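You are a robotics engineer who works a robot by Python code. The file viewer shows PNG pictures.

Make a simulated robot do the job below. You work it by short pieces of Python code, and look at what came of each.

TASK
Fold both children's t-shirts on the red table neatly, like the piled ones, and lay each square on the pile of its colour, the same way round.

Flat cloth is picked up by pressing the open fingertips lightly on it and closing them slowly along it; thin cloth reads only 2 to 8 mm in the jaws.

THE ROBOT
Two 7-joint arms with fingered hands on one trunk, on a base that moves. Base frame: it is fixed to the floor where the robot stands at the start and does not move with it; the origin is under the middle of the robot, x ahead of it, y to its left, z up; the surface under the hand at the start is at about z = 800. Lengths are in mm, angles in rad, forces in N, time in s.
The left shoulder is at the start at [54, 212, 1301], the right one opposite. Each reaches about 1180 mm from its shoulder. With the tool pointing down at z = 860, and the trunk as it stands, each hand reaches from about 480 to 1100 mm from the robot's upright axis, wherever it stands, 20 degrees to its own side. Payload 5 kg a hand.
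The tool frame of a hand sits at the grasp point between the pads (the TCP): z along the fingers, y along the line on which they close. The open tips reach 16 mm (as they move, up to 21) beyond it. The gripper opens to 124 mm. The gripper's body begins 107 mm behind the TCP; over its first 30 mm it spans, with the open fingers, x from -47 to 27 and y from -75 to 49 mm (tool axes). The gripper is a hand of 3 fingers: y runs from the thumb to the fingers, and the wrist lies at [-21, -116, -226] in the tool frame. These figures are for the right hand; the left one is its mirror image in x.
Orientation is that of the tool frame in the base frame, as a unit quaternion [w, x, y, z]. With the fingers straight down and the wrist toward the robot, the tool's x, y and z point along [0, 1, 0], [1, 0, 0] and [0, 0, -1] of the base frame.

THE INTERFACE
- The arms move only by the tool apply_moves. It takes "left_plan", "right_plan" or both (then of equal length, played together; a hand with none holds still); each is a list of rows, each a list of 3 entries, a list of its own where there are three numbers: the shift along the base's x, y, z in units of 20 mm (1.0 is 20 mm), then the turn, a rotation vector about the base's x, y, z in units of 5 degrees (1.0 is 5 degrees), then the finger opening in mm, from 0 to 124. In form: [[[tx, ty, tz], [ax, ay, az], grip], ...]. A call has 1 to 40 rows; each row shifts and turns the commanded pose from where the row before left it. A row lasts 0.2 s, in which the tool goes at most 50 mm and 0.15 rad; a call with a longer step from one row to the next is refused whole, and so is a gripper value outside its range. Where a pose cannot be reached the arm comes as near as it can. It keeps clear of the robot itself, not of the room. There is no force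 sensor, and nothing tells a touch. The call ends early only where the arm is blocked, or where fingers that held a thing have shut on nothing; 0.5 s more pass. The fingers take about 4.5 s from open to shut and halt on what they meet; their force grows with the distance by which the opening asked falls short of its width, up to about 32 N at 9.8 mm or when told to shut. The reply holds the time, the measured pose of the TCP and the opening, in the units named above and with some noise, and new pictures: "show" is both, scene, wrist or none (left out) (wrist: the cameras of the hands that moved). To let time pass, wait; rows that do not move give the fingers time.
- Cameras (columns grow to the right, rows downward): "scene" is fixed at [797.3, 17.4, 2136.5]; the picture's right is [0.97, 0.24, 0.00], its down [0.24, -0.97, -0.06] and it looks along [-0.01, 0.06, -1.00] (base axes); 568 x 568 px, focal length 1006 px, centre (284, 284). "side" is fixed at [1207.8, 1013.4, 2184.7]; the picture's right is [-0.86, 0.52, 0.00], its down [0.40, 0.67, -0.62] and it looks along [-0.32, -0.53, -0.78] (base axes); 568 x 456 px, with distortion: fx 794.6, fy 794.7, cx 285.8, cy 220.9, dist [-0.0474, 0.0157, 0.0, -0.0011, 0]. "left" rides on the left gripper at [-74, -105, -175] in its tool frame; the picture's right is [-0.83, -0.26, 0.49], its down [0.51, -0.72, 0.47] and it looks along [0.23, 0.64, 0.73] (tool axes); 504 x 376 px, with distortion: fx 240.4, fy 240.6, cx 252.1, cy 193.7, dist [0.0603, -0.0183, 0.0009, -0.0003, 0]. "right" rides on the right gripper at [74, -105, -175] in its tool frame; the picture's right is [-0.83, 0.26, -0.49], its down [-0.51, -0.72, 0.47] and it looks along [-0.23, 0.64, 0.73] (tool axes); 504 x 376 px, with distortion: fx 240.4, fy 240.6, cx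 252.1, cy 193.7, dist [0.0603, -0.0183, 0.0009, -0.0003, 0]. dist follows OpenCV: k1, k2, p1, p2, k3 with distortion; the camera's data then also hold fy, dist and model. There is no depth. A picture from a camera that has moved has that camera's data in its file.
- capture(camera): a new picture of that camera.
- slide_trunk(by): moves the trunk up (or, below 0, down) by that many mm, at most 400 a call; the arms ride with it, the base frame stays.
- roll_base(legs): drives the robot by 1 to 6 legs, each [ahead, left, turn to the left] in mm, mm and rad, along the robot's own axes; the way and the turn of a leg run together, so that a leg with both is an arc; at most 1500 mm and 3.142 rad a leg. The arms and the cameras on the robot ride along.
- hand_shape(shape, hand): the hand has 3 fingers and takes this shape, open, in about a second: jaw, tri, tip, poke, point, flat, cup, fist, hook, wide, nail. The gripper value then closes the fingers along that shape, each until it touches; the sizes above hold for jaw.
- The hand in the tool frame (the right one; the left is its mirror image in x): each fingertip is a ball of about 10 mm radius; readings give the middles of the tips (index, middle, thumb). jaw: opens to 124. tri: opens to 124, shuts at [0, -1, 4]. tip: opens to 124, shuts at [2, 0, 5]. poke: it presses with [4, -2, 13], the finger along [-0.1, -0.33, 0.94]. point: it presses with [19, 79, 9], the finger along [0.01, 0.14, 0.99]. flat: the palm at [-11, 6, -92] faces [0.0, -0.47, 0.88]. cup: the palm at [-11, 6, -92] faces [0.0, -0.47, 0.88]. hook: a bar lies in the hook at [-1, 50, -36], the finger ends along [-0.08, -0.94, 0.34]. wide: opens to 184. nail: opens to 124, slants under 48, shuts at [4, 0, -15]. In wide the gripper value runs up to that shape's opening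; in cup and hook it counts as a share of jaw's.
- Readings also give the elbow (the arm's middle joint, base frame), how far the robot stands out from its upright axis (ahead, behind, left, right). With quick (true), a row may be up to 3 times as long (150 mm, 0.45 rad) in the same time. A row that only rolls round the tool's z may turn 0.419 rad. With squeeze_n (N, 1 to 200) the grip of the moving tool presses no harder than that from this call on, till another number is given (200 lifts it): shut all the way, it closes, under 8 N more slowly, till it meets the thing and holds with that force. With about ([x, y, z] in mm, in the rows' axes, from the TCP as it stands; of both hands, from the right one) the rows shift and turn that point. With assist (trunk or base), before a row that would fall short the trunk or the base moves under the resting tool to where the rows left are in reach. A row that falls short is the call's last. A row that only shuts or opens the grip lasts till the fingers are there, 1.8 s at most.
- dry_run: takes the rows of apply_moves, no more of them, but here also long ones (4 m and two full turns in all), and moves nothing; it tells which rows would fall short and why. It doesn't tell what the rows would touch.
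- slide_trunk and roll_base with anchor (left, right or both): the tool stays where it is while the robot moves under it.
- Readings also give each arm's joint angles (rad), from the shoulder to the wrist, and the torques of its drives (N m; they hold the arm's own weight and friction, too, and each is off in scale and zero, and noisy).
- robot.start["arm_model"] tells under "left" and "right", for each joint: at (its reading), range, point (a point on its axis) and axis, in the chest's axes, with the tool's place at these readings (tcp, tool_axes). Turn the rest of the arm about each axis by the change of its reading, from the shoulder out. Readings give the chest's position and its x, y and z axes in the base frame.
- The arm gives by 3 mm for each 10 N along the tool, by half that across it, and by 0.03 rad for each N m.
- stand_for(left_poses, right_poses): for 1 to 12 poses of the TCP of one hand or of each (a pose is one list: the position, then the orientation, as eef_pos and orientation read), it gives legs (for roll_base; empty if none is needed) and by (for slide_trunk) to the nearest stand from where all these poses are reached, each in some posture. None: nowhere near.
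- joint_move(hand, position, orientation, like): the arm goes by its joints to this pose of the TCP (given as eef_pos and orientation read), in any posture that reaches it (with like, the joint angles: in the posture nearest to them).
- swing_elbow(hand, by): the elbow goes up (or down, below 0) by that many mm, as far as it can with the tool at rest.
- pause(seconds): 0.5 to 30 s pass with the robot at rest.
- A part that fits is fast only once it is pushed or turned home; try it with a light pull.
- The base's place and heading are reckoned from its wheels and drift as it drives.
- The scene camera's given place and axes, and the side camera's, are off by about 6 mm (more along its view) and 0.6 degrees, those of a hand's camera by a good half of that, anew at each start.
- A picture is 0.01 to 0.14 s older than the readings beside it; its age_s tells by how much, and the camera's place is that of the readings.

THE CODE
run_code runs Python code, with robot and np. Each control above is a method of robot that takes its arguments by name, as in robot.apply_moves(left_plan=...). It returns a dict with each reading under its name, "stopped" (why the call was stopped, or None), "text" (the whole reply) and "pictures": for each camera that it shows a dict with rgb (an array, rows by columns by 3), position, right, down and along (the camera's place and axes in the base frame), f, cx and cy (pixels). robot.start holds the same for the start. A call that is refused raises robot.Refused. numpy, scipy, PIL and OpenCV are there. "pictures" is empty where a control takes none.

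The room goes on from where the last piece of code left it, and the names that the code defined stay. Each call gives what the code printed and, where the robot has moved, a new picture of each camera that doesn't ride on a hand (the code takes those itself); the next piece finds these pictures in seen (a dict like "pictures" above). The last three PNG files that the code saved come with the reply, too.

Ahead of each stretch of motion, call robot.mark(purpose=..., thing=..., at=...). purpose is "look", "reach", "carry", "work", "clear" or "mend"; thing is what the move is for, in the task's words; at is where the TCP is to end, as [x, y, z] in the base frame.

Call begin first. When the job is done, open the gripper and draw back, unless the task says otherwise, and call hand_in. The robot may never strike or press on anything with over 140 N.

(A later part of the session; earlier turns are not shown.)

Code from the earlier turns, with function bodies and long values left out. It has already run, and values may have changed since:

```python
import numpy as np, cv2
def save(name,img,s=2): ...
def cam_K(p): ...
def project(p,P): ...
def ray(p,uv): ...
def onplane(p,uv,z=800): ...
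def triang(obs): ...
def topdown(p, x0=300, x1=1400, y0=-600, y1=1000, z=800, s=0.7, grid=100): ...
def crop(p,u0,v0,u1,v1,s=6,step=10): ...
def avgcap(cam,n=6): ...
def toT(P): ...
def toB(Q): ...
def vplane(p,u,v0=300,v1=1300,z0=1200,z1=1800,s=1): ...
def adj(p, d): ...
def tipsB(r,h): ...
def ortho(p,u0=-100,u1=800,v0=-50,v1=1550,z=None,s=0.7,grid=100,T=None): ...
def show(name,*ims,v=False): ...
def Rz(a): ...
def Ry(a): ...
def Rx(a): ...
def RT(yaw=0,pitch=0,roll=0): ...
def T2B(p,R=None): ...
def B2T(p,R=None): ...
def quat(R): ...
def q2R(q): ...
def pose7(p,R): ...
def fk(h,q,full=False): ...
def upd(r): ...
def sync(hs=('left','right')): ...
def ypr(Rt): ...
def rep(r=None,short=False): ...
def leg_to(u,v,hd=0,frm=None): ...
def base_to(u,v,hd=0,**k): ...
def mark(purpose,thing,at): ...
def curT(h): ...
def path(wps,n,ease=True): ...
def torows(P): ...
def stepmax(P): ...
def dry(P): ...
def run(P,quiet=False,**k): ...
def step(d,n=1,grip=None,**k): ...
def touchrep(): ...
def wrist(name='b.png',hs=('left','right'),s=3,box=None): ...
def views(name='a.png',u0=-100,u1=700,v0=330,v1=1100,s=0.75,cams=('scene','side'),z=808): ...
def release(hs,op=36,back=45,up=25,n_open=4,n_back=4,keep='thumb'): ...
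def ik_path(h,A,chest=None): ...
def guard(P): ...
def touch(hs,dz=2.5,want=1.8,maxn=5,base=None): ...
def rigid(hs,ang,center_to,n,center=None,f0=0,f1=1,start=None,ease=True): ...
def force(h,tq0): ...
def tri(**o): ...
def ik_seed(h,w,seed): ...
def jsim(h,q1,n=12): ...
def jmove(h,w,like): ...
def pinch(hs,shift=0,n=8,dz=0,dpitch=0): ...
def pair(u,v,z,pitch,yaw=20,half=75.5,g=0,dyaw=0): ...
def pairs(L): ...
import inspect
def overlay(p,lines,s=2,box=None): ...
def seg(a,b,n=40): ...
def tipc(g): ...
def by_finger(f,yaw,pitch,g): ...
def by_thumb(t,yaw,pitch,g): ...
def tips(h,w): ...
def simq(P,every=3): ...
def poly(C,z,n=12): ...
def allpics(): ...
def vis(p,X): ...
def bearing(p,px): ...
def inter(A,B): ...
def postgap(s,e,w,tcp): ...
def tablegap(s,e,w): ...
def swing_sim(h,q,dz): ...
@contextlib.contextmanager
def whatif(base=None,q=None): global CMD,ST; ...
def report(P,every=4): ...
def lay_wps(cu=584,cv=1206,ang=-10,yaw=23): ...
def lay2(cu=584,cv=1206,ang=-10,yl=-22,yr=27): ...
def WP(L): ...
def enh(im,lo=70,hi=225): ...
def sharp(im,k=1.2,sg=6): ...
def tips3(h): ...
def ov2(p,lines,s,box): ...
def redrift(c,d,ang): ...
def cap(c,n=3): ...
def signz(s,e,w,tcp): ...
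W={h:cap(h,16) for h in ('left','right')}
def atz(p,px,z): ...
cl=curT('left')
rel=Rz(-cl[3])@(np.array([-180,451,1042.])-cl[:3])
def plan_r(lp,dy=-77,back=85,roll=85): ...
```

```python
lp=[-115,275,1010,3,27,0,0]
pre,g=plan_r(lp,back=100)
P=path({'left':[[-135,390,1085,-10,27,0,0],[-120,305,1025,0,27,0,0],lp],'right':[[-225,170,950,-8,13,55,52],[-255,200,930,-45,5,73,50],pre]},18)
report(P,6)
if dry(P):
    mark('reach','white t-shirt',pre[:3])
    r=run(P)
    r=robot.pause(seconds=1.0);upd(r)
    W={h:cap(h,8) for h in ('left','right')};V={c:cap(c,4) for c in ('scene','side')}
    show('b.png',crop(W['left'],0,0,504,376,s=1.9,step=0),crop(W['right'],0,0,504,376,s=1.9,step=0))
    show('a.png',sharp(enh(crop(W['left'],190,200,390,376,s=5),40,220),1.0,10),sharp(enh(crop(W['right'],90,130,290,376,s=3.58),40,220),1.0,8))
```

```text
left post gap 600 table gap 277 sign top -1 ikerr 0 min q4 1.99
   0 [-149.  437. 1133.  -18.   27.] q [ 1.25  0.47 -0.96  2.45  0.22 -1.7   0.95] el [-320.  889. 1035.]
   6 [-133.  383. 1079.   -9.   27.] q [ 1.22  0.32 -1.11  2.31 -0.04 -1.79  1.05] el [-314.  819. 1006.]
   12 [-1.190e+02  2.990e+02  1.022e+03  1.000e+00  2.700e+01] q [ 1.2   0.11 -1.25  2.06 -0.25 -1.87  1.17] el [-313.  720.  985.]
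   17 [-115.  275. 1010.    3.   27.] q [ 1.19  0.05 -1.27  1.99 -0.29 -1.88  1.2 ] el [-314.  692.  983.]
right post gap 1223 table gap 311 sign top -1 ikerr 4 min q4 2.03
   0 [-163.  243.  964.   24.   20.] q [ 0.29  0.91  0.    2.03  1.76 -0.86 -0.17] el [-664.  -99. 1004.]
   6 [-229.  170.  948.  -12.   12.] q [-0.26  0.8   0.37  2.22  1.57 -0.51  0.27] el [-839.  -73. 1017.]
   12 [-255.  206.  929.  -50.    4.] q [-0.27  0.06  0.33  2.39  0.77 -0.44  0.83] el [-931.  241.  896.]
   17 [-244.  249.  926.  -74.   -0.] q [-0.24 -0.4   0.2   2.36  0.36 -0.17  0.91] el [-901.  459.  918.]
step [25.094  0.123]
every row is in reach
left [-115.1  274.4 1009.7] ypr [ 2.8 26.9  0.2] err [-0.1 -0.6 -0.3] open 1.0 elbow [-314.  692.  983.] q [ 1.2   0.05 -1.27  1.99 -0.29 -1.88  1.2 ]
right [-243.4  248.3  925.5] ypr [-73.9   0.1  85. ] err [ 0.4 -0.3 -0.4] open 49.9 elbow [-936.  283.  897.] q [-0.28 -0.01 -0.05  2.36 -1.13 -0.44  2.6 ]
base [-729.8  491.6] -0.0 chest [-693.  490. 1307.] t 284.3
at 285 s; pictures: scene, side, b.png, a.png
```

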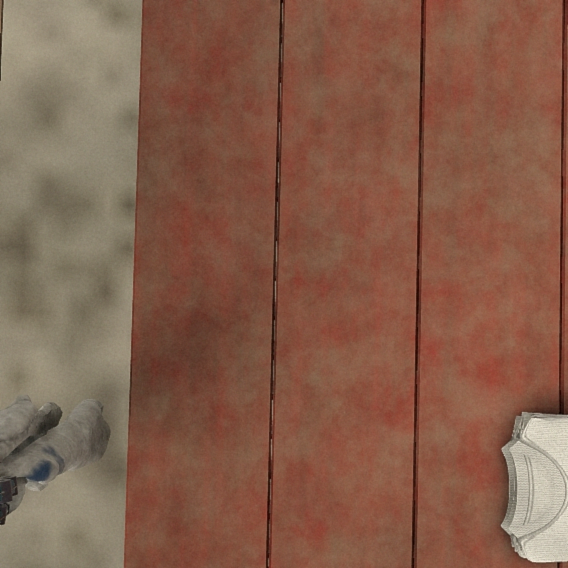

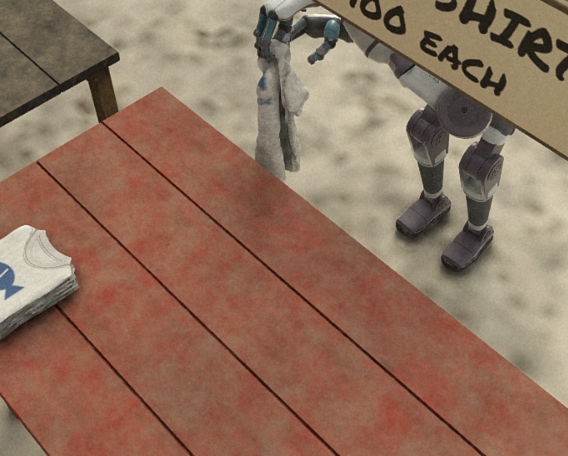

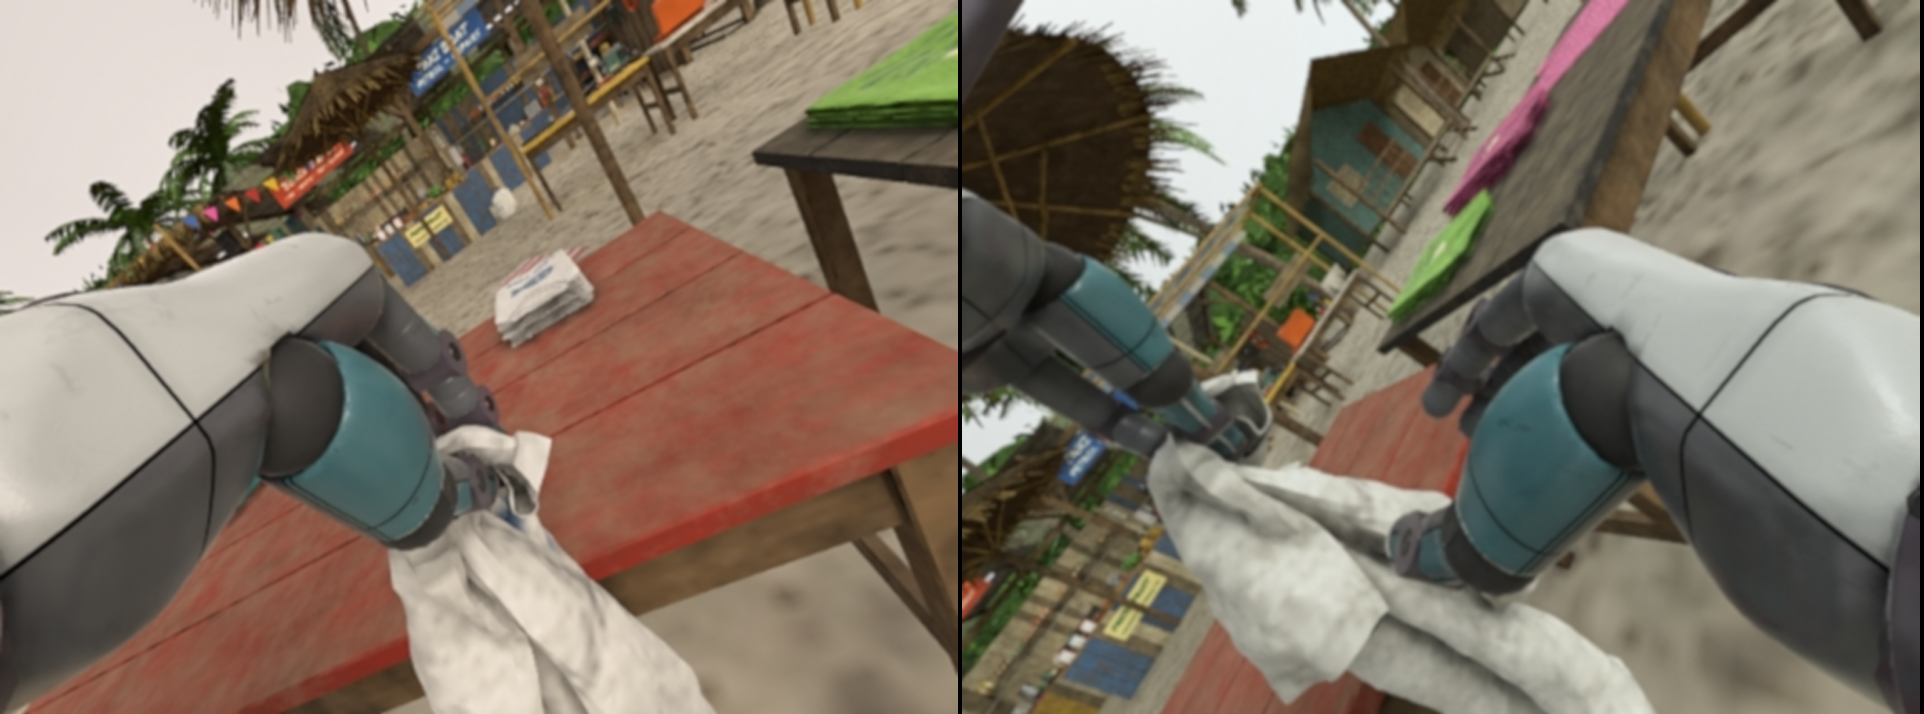

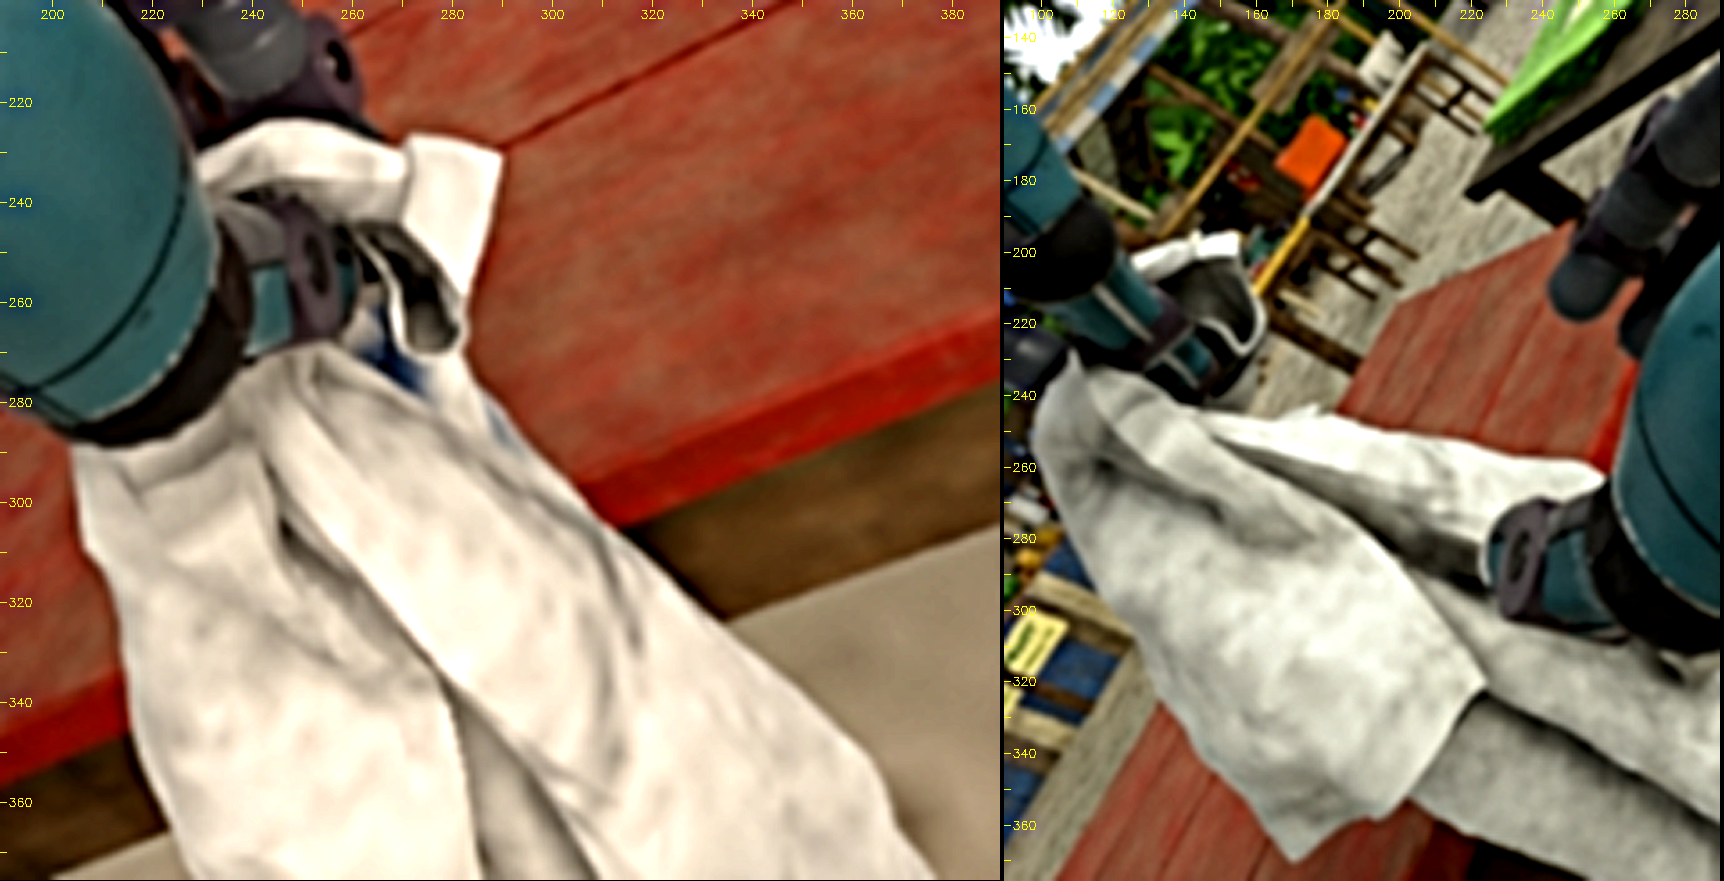

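```python
def epi(l_,R_edge):
    best=min(((tri(left=l_,right=tuple(r_))[1][0],tuple(np.round(r_,1))) for r_ in R_edge));return best,tri(left=l_,right=best[1])[0]
edge=np.vstack([np.linspace(a,b,30) for a,b in (((147,246),(180,260)),((180,260),(205,271)),((205,271),(223,281)))])
for l_ in ((244,292),(255,311),(268,326),(283,340),(298,356),(310,374)): print(l_,epi(l_,edge))
seam=np.vstack([np.linspace(a,b,30) for a,b in (((205,271),(209,262)),((209,262),(204,252)))])
for l_ in ((300,355),(310,360),(314,345),(310,325)): print('seam',l_,epi(l_,seam))
print('left sleeve corner',tri(left=(283,376),right=(223,321)),tri(left=(277,335),right=(178,275)))
show('a.png',sharp(enh(crop(W['right'],130,220,270,330,s=10),60,230),1.0,14))
```

```text
(244, 292) ((np.float64(1.4), (np.float64(147.0), np.float64(246.0))), array([-155.2,  283.3,  995.1]))
(255, 311) ((np.float64(0.1), (np.float64(157.2), np.float64(250.3))), array([-164.2,  282.1,  984.1]))
(268, 326) ((np.float64(0.1), (np.float64(172.0), np.float64(256.6))), array([-166.8,  281. ,  968.2]))
(283, 340) ((np.float64(0.0), (np.float64(188.6), np.float64(263.8))), array([-167.3,  279.6,  949.1]))
(298, 356) ((np.float64(0.1), (np.float64(205.6), np.float64(271.3))), array([-169.4,  278.2,  929.1]))
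(310, 374) ((np.float64(0.1), (np.float64(221.1), np.float64(280.0))), array([-173.2,  278.8,  909.9]))
seam (300, 355) ((np.float64(0.0), (np.float64(206.1), np.float64(268.5))), array([-170. ,  275.7,  930.3]))
seam (310, 360) ((np.float64(0.8), (np.float64(204.0), np.float64(252.0))), array([-183.6,  263.2,  944.5]))
seam (314, 345) ((np.float64(1.9), (np.float64(204.0), np.float64(252.0))), array([-172.1,  260.6,  940.8]))
seam (310, 325) ((np.float64(0.0), (np.float64(205.6), np.float64(255.1))), array([-152.2,  261.5,  932.9]))
left sleeve corner (array([-153.3,  316.1,  880.5]), array([2.9, 2.9])) (array([-158.9,  289.9,  948.5]), array([4.5, 4.5]))
at 285 s; pictures: a.png
```

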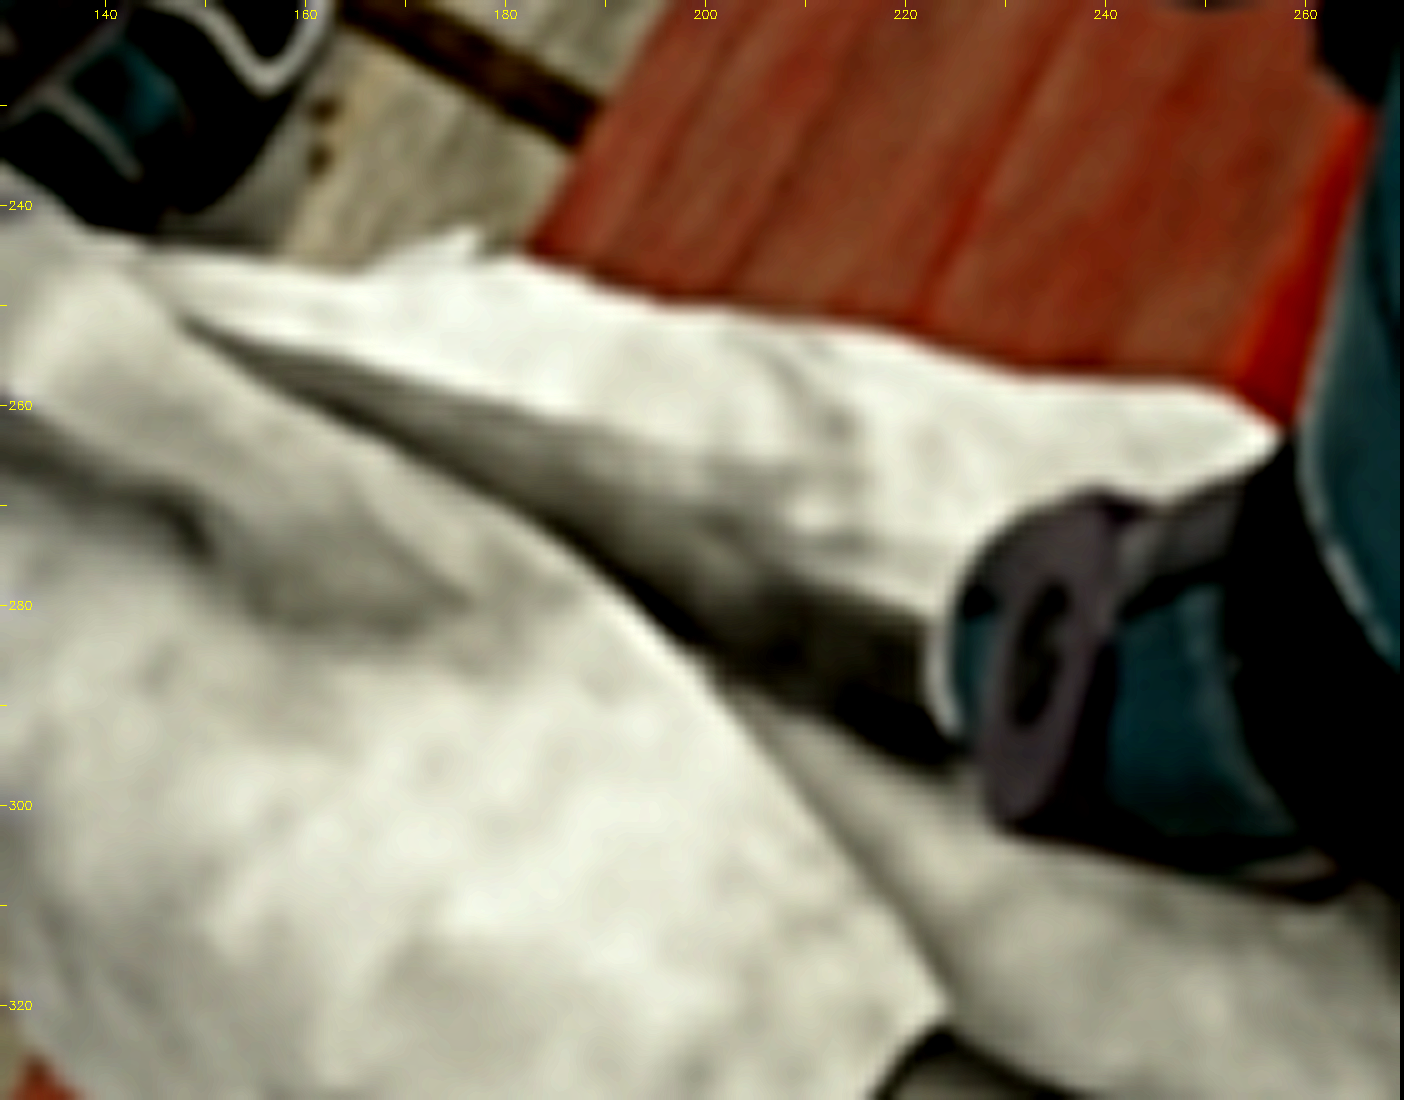

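```python
P=path({'right':[[-205,262,934,-82,0,86,37],[-143,265.5,937,-85,0,87,37]]},8)
report(P,7)
if dry(P):
    mark('reach','white t-shirt',[-143,265,937])
    r=run(P)
    W={h:cap(h,8) for h in ('left','right')}
    show('a.png',sharp(enh(crop(W['left'],190,200,390,376,s=5),40,220),1.0,10),sharp(enh(crop(W['right'],130,150,330,350,s=4.4),40,220),1.0,8))
```

```text
right post gap 1121 table gap 344 sign top -1 ikerr 0 min q4 2.20
   0 [-240.  250.  927.  -75.    0.] q [-0.27 -0.03 -0.06  2.36 -1.15 -0.46  2.59] el [-931.  295.  894.]
   7 [-143.  266.  937.  -85.    0.] q [-0.01 -0.21 -0.08  2.2  -1.31 -0.57  2.56] el [-815.  382.  853.]
   7 [-143.  266.  937.  -85.    0.] q [-0.01 -0.21 -0.08  2.2  -1.31 -0.57  2.56] el [-815.  382.  853.]
step [17.912  0.054]
every row is in reach
left [-115.   274.6 1009.5] ypr [ 2.8 26.9  0.2] err [-0.  -0.4 -0.5] open 1.0 elbow [-315.  692.  983.] q [ 1.19  0.05 -1.27  1.98 -0.29 -1.88  1.2 ]
right [-143.1  265.5  936.4] ypr [-85.   -0.   86.9] err [-0.1  0.  -0.6] open 37.3 elbow [-774.  180.  842.] q [ 0.08  0.23 -0.36  2.19 -1.24 -1.03  2.76]
base [-729.8  491.6] -0.0 chest [-693.  490. 1308.] t 288.1
at 289 s; pictures: scene, side, a.png
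```

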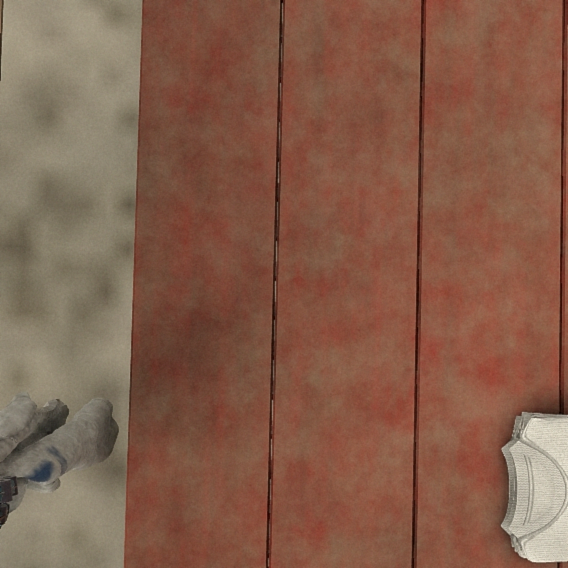

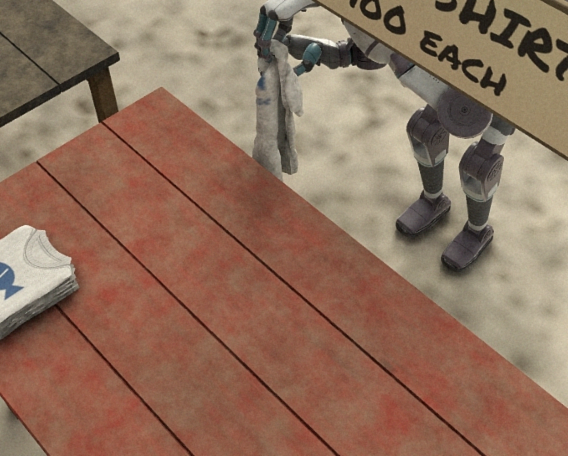

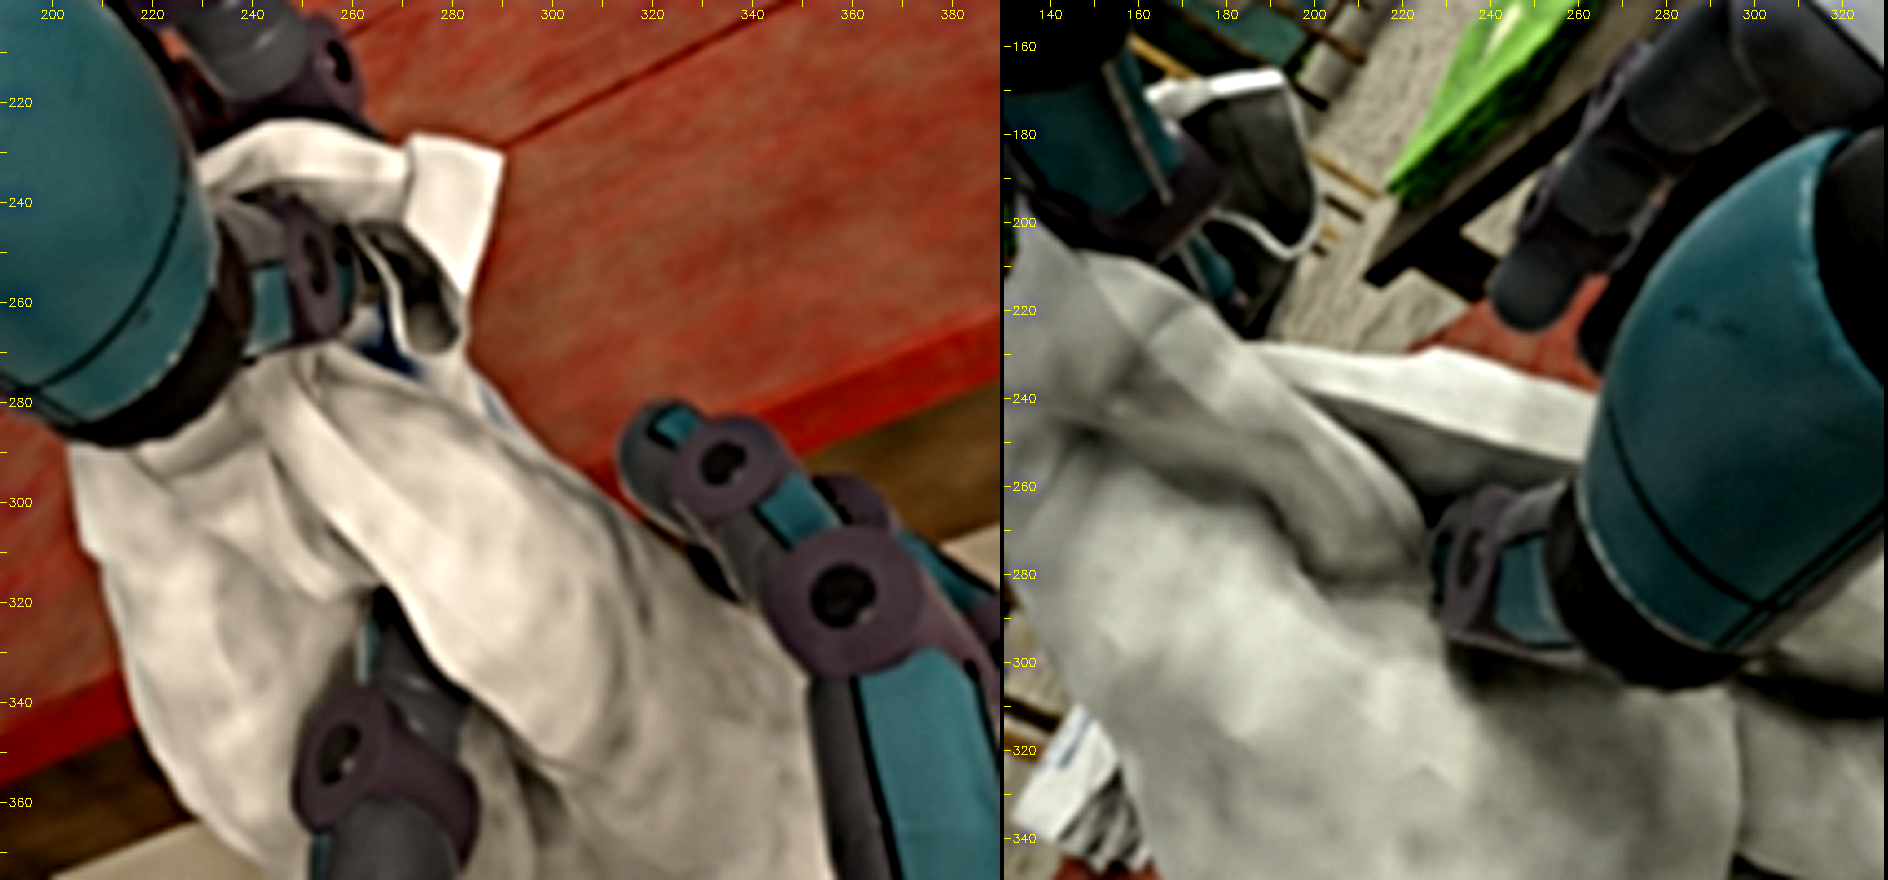

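```python
edge=np.vstack([np.linspace(a,b,40) for a,b in (((195,235),(230,246)),((230,246),(262,255)))])
for l_ in ((248,292),(262,312),(272,328),(282,340),(295,349)): print(l_,epi(l_,edge))
edge2=np.vstack([np.linspace(a,b,40) for a,b in (((186,228),(212,250)),((212,250),(226,268)))])
for l_ in ((243,292),(250,304),(258,313),(264,318)): print('Lsleeve',l_,epi(l_,edge2))
print(np.round(tips3('right'),1))
```

```text
(248, 292) ((np.float64(1.0), (np.float64(195.0), np.float64(235.0))), array([-149.3,  285.3,  987.9]))
(262, 312) ((np.float64(0.0), (np.float64(216.5), np.float64(241.8))), array([-156.3,  283.9,  971.5]))
(272, 328) ((np.float64(0.1), (np.float64(234.1), np.float64(247.2))), array([-162.2,  283. ,  958.8]))
(282, 340) ((np.float64(0.1), (np.float64(249.7), np.float64(251.5))), array([-165.7,  281.3,  947.2]))
(295, 349) ((np.float64(1.4), (np.float64(262.0), np.float64(255.0))), array([-166.5,  277.9,  935.4]))
Lsleeve (243, 292) ((np.float64(0.0), (np.float64(186.7), np.float64(228.6))), array([-154.2,  285.5,  995.6]))
Lsleeve (250, 304) ((np.float64(0.1), (np.float64(200.7), np.float64(240.4))), array([-154.5,  288.1,  982.4]))
Lsleeve (258, 313) ((np.float64(0.0), (np.float64(215.6), np.float64(254.6))), array([-151.2,  290.9,  966.6]))
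Lsleeve (264, 318) ((np.float64(0.1), (np.float64(226.0), np.float64(268.0))), array([-145.7,  294.1,  952.6]))
[[-135.3  238.5  944.4]
 [-136.5  237.1  920.8]
 [-141.3  294.7  937.1]]
at 289 s; pictures: none, as the robot has not moved
```

```python
c=curT('right');A=[]
for g in np.linspace(37,0,9)[1:]:
    e=c.copy();e[6]=g;A.append(e)
A+=[A[-1]]*2
r=run({'right':np.array(A)},quiet=True);touchrep()
W={h:cap(h,8) for h in ('left','right')}
show('a.png',sharp(enh(crop(W['left'],190,200,390,376,s=5),40,220),1.0,10),sharp(enh(crop(W['right'],130,150,330,350,s=4.4),40,220),1.0,8))
```

```text
l cmd z 1010.0 err [ 0.1 -0.7 -0.3] op 1.0 tips [[-11.4, 6.5, 3.7], [15.9, 10.0, 4.3], [2.5, -8.6, 3.2]] tq [ 25.9 -14.2  16.1  10.3  -2.2   1.1   0.2]
r cmd z 937.0 err [ 0.1 -0.3 -0.4] op 4.2 tips [[8.8, 12.5, 5.0], [-15.4, 9.2, 3.2], [1.1, -6.8, 0.7]] tq [ 7.2  5.1  2.  23.9 -1.8  0.5 -0.2]
at 294 s; pictures: scene, side, a.png
```

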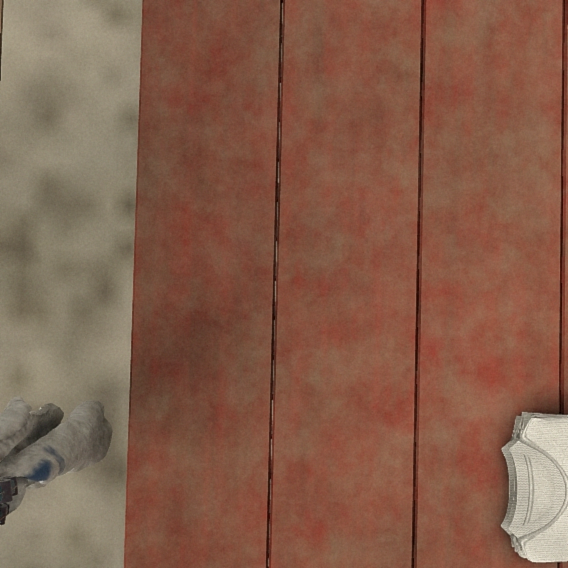

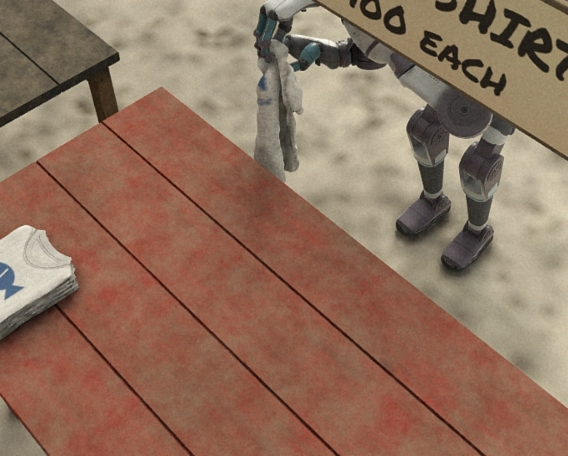

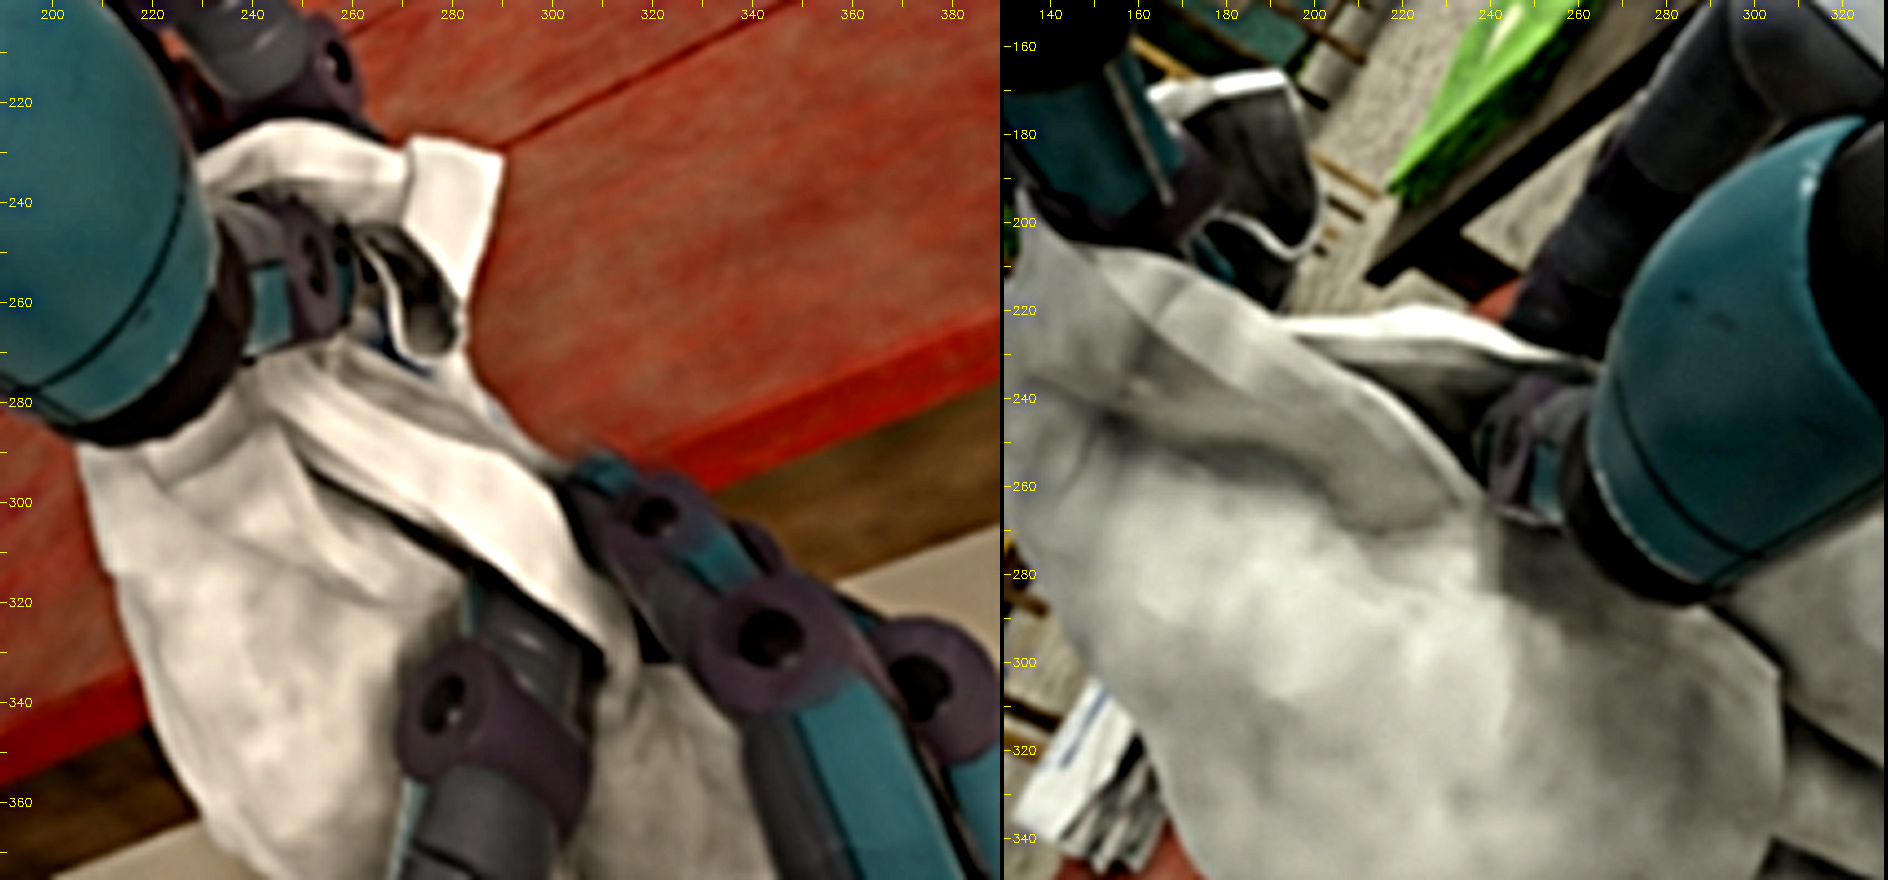

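```python
c=curT('left');A=[]
for i,g in enumerate((0,0,10,18,25,32,38,44)):
    f=min(1,(i+1)/3);e=c.copy();e[:3]+=np.array([22,14,-14])*f;e[6]=g;A.append(e)
for dz,dv in ((12,4),(32,14),(55,35)):
    e=A[7].copy();e[2]+=dz;e[1]+=dv;e[3]-=dv*0.1;A.append(e)
P={'left':np.array(A)}
if dry(P):
    mark('mend','white t-shirt',A[-1][:3])
    r=run(P,quiet=True);touchrep()
    W={h:cap(h,4) for h in ('left','right')}
    show('b.png',crop(W['left'],0,0,504,376,s=1.9,step=0),crop(W['right'],0,0,504,376,s=1.9,step=0))
```

```text
step [31.145  0.037]
every row is in reach
l cmd z 1051.0 err [ 0.5 -0.8 -0.4] op 43.8 tips [[-8.9, 31.1, 4.8], [15.9, 31.3, 5.4], [0.9, -33.5, 2.8]] tq [26.8 -9.7 16.2  8.7 -1.9  1.2  0.2]
r cmd z 937.0 err [ 0.3 -0.4 -0.6] op 0.0 tips [[8.3, 11.1, 4.3], [-17.1, 9.1, 3.6], [-1.8, -5.4, 1.9]] tq [ 7.7  4.2  1.8 25.1 -1.9  0.5 -0.1]
at 299 s; pictures: scene, side, b.png
```

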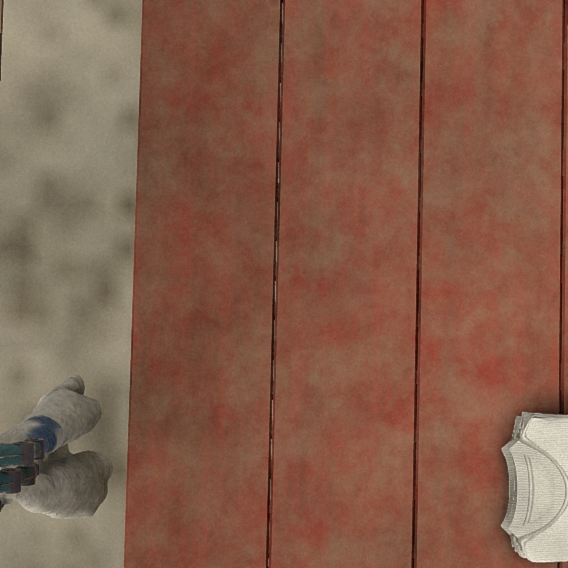

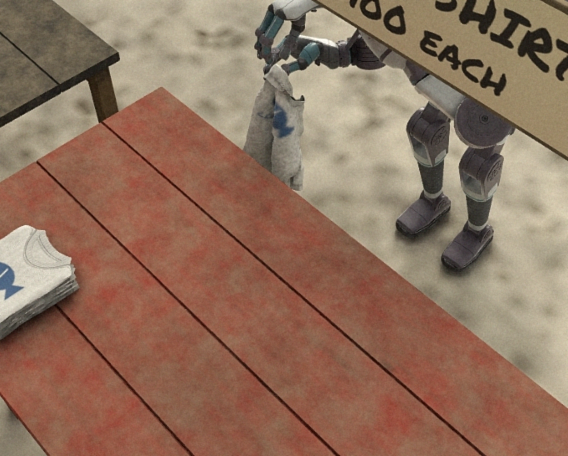

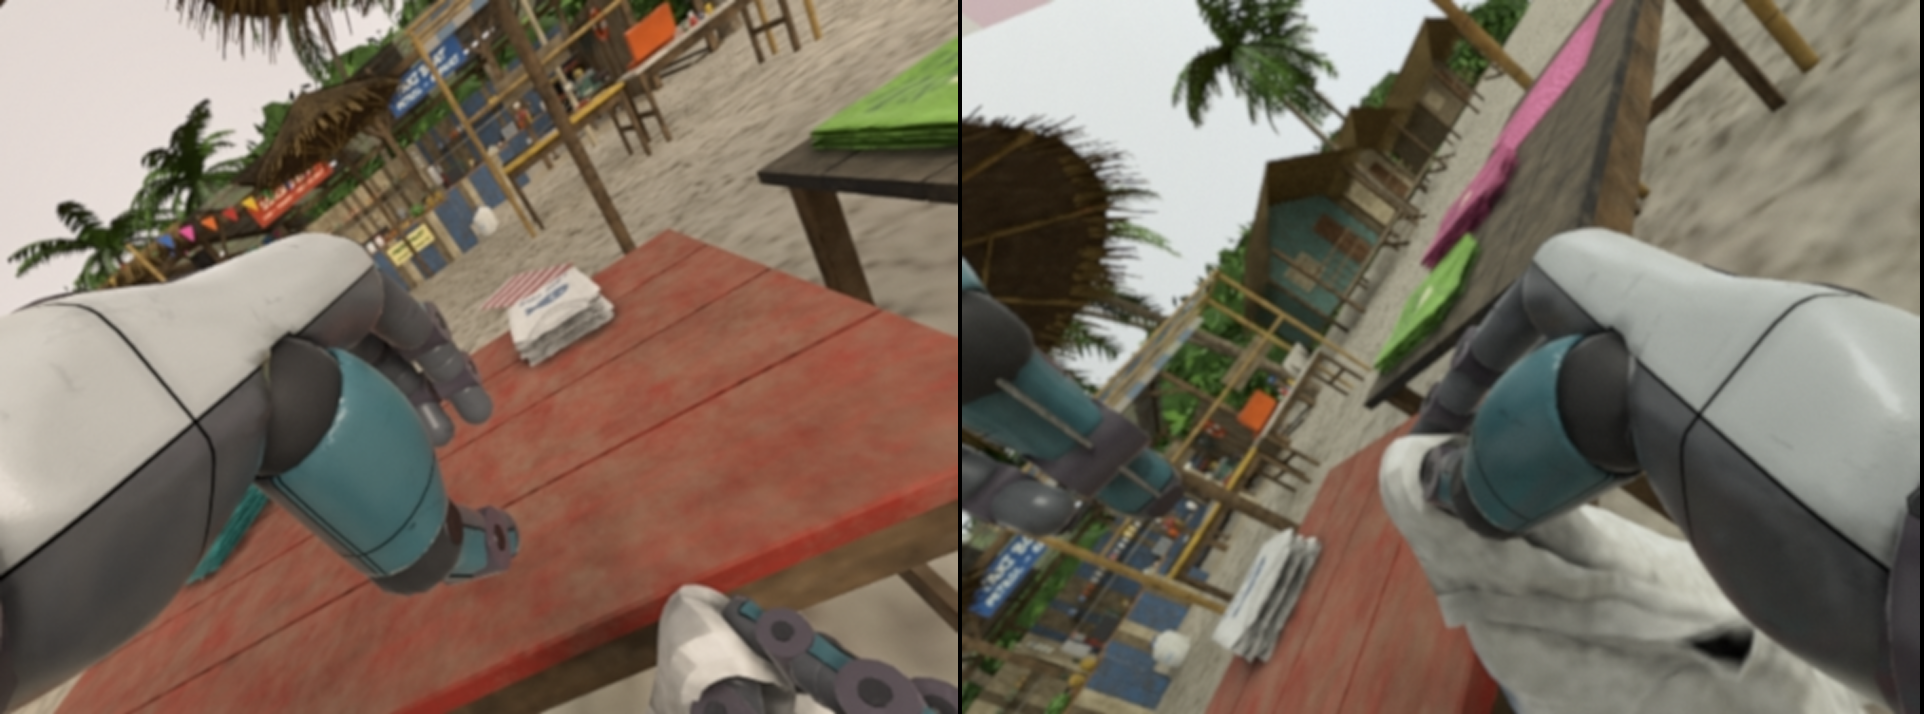

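```python
P=path({'right':[[-143,275,975,-72,3,72,0],[-138,320,1060,-40,12,38,0],[-130,370,1130,-10,22,8,0]],
        'left':[[-120,440,1040,-12,26,-8,48],[-175,540,975,-22,22,-25,50],[-200,570,925,-20,20,-42,50]]},20)
report(P,6)
if dry(P):
    mark('work','white t-shirt',[-130,370,1130])
    r=run(P);touchrep()
    r=robot.pause(seconds=1.0);upd(r)
    W={h:cap(h,8) for h in ('left','right')};V={c:cap(c,4) for c in ('scene','side')}
    show('b.png',crop(W['left'],0,0,504,376,s=1.9,step=0),crop(W['right'],0,0,504,376,s=1.9,step=0))
    show('a.png',sharp(enh(crop(W['left'],274,0,504,330,s=3.2),40,220),1.0,8),sharp(enh(crop(V['side'],240,0,400,220,s=4.8),40,220),1.0,8))
```

```text
right post gap 1100 table gap 346 sign top -1 ikerr 18 min q4 2.21
   0 [-143.  266.  939.  -84.    0.] q [ 0.09  0.24 -0.35  2.21 -1.21 -1.03  2.73] el [-774.  177.  842.]
   6 [-142.  287. 1003.  -62.    6.] q [ 0.26  0.52 -0.34  2.49 -0.43 -1.29  2.  ] el [-689.   50.  879.]
   12 [-137.  327. 1071.  -36.   13.] q [ 0.7   0.67 -0.44  2.51  0.1  -1.67  1.49] el [-518.   -7.  947.]
   18 [-130.  368. 1128.  -11.   22.] q [ 1.07  0.64 -0.65  2.51  0.24 -1.86  1.11] el [-399.    7. 1017.]
   19 [-130.  370. 1130.  -10.   22.] q [ 1.08  0.64 -0.66  2.51  0.24 -1.86  1.09] el [-395.    8. 1019.]
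left post gap 526 table gap 277 sign top 1093 ikerr 0 min q4 2.11
   0 [-9.500e+01  3.320e+02  1.051e+03 -1.000e+00  2.700e+01] q [ 1.22  0.18 -1.17  2.11 -0.16 -1.82  1.12] el [-304.  755.  999.]
   6 [-139.  484. 1023.  -17.   25.] q [ 1.02  0.75 -0.94  2.4   0.27 -1.17  1.08] el [-432. 1007. 1021.]
   12 [-180.  547.  967.  -22.   22.] q [ 0.87  1.06 -0.91  2.34  0.55 -0.6   1.02] el [-529. 1106. 1086.]
   18 [-200.  570.  926.  -20.   20.] q [ 0.86  1.17 -1.03  2.23  0.78 -0.22  0.93] el [-554. 1129. 1118.]
   19 [-200.  570.  925.  -20.   20.] q [ 0.86  1.17 -1.04  2.22  0.79 -0.21  0.93] el [-555. 1129. 1118.]
step [37.243  0.107]
right hand would fall short: row 9, 10, 11, 12, 13, 14, 15, 16, 17, 19 (row 9: joint 4 at its end (1 is at the shoulder); short by 13.0 mm and 0.105 rad; the last pose is in reach with the trunk moved by -150.0 mm; with assist the robot looks for a place from which the rows are in reach)
at 302 s; pictures: scene, side
```

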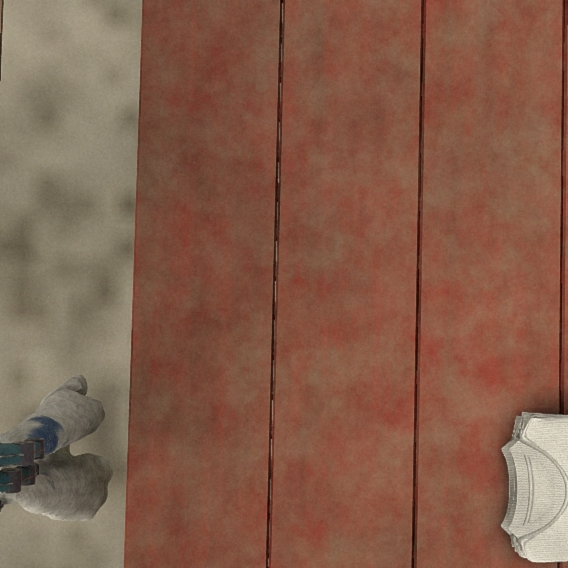

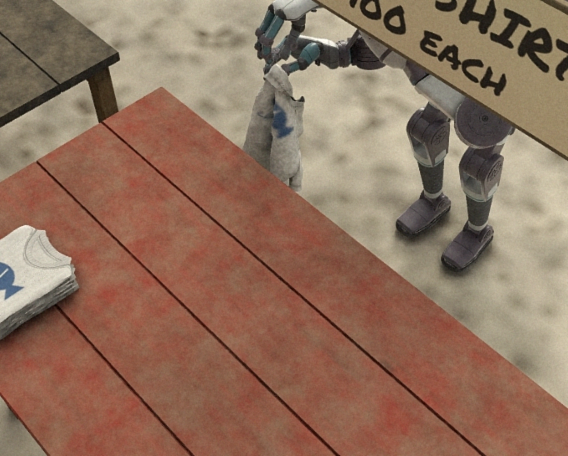

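```python
P=path({'right':[[-132,320,955,-66,4,68,0],[-120,450,1020,-34,13,36,0],[-118,590,1090,-5,24,8,0]],
        'left':[[-115,480,1040,-10,26,-8,48],[-170,660,970,-18,22,-25,50],[-195,790,900,-22,20,-42,50]]},21)
report(P,7)
if dry(P):
    mark('work','white t-shirt',[-118,590,1090])
    r=run(P);touchrep()
    r=robot.pause(seconds=1.0);upd(r)
    W={h:cap(h,8) for h in ('left','right')};V={c:cap(c,4) for c in ('scene','side')}
    show('b.png',crop(W['left'],0,0,504,376,s=1.9,step=0),crop(W['right'],0,0,504,376,s=1.9,step=0))
    show('a.png',sharp(enh(crop(W['left'],274,0,504,330,s=3.2),40,220),1.0,8),sharp(enh(crop(V['side'],300,40,460,260,s=4.8),40,220),1.0,8))
```

```text
right post gap 879 table gap 290 sign top -1 ikerr 0 min q4 2.21
   0 [-142.  267.  937.  -84.    0.] q [ 0.09  0.24 -0.36  2.21 -1.21 -1.03  2.73] el [-774.  178.  842.]
   7 [-128.  354.  970.  -57.    6.] q [ 0.32  0.46 -0.48  2.41 -0.48 -1.26  1.95] el [-664.   82.  863.]
   14 [-119.  487. 1039.  -26.   16.] q [ 0.83  0.36 -0.75  2.38 -0.15 -1.73  1.33] el [-448.  131.  904.]
   20 [-118.  590. 1090.   -5.   24.] q [ 1.12  0.2  -0.97  2.27 -0.14 -1.89  1.06] el [-338.  210.  966.]
left post gap 476 table gap 277 sign top 1094 ikerr 1 min q4 1.95
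   0 [-9.400e+01  3.320e+02  1.051e+03 -1.000e+00  2.700e+01] q [ 1.23  0.18 -1.17  2.11 -0.17 -1.82  1.12] el [-304.  753.  999.]
   7 [-131.  540. 1026.  -13.   25.] q [ 0.99  0.86 -0.88  2.42  0.28 -1.15  1.11] el [-462. 1047. 1043.]
   14 [-179.  700.  951.  -19.   21.] q [ 0.9   1.42 -1.02  2.24  0.87 -0.16  0.84] el [-605. 1170. 1223.]
   20 [-195.  790.  900.  -22.   20.] q [ 0.41  1.42 -0.61  1.95  2.86 -0.44 -1.13] el [-639. 1171. 1208.]
step [35.112  0.104]
every row is in reach
left [-194.9  789.5  900. ] ypr [-22.1  20.1 -42. ] err [ 0.1 -0.5  0. ] open 49.4 elbow [-716. 1090. 1021.] q [ 0.09  0.94  0.08  1.95  1.97 -0.81 -0.45]
right [-118.   589.3 1089.3] ypr [-5.3 23.7  8.4] err [ 0.  -0.7 -0.7] open 0.0 elbow [-338.  209.  965.] q [ 1.11  0.2  -0.97  2.27 -0.14 -1.88  1.06]
base [-729.8  491.5] -0.0 chest [-693.  490. 1307.] t 307.8
l cmd z 900.0 err [ 0.1 -0.5  0. ] op 49.4 tips [[-8.0, 34.1, 4.7], [15.7, 33.3, 4.6], [-0.6, -35.2, 2.8]] tq [ 9.4 35.5 17.8 10.8  1.7  1.   0.1]
r cmd z 1090.0 err [ 0.  -0.7 -0.7] op 0.0 tips [[6.5, 11.2, 5.5], [-15.0, 8.7, 4.1], [-1.8, -5.4, 1.9]] tq [33.8 -3.6 12.4 13.2 -1.6  0.9  0.2]
at 310 s; pictures: scene, side, b.png, a.png
```

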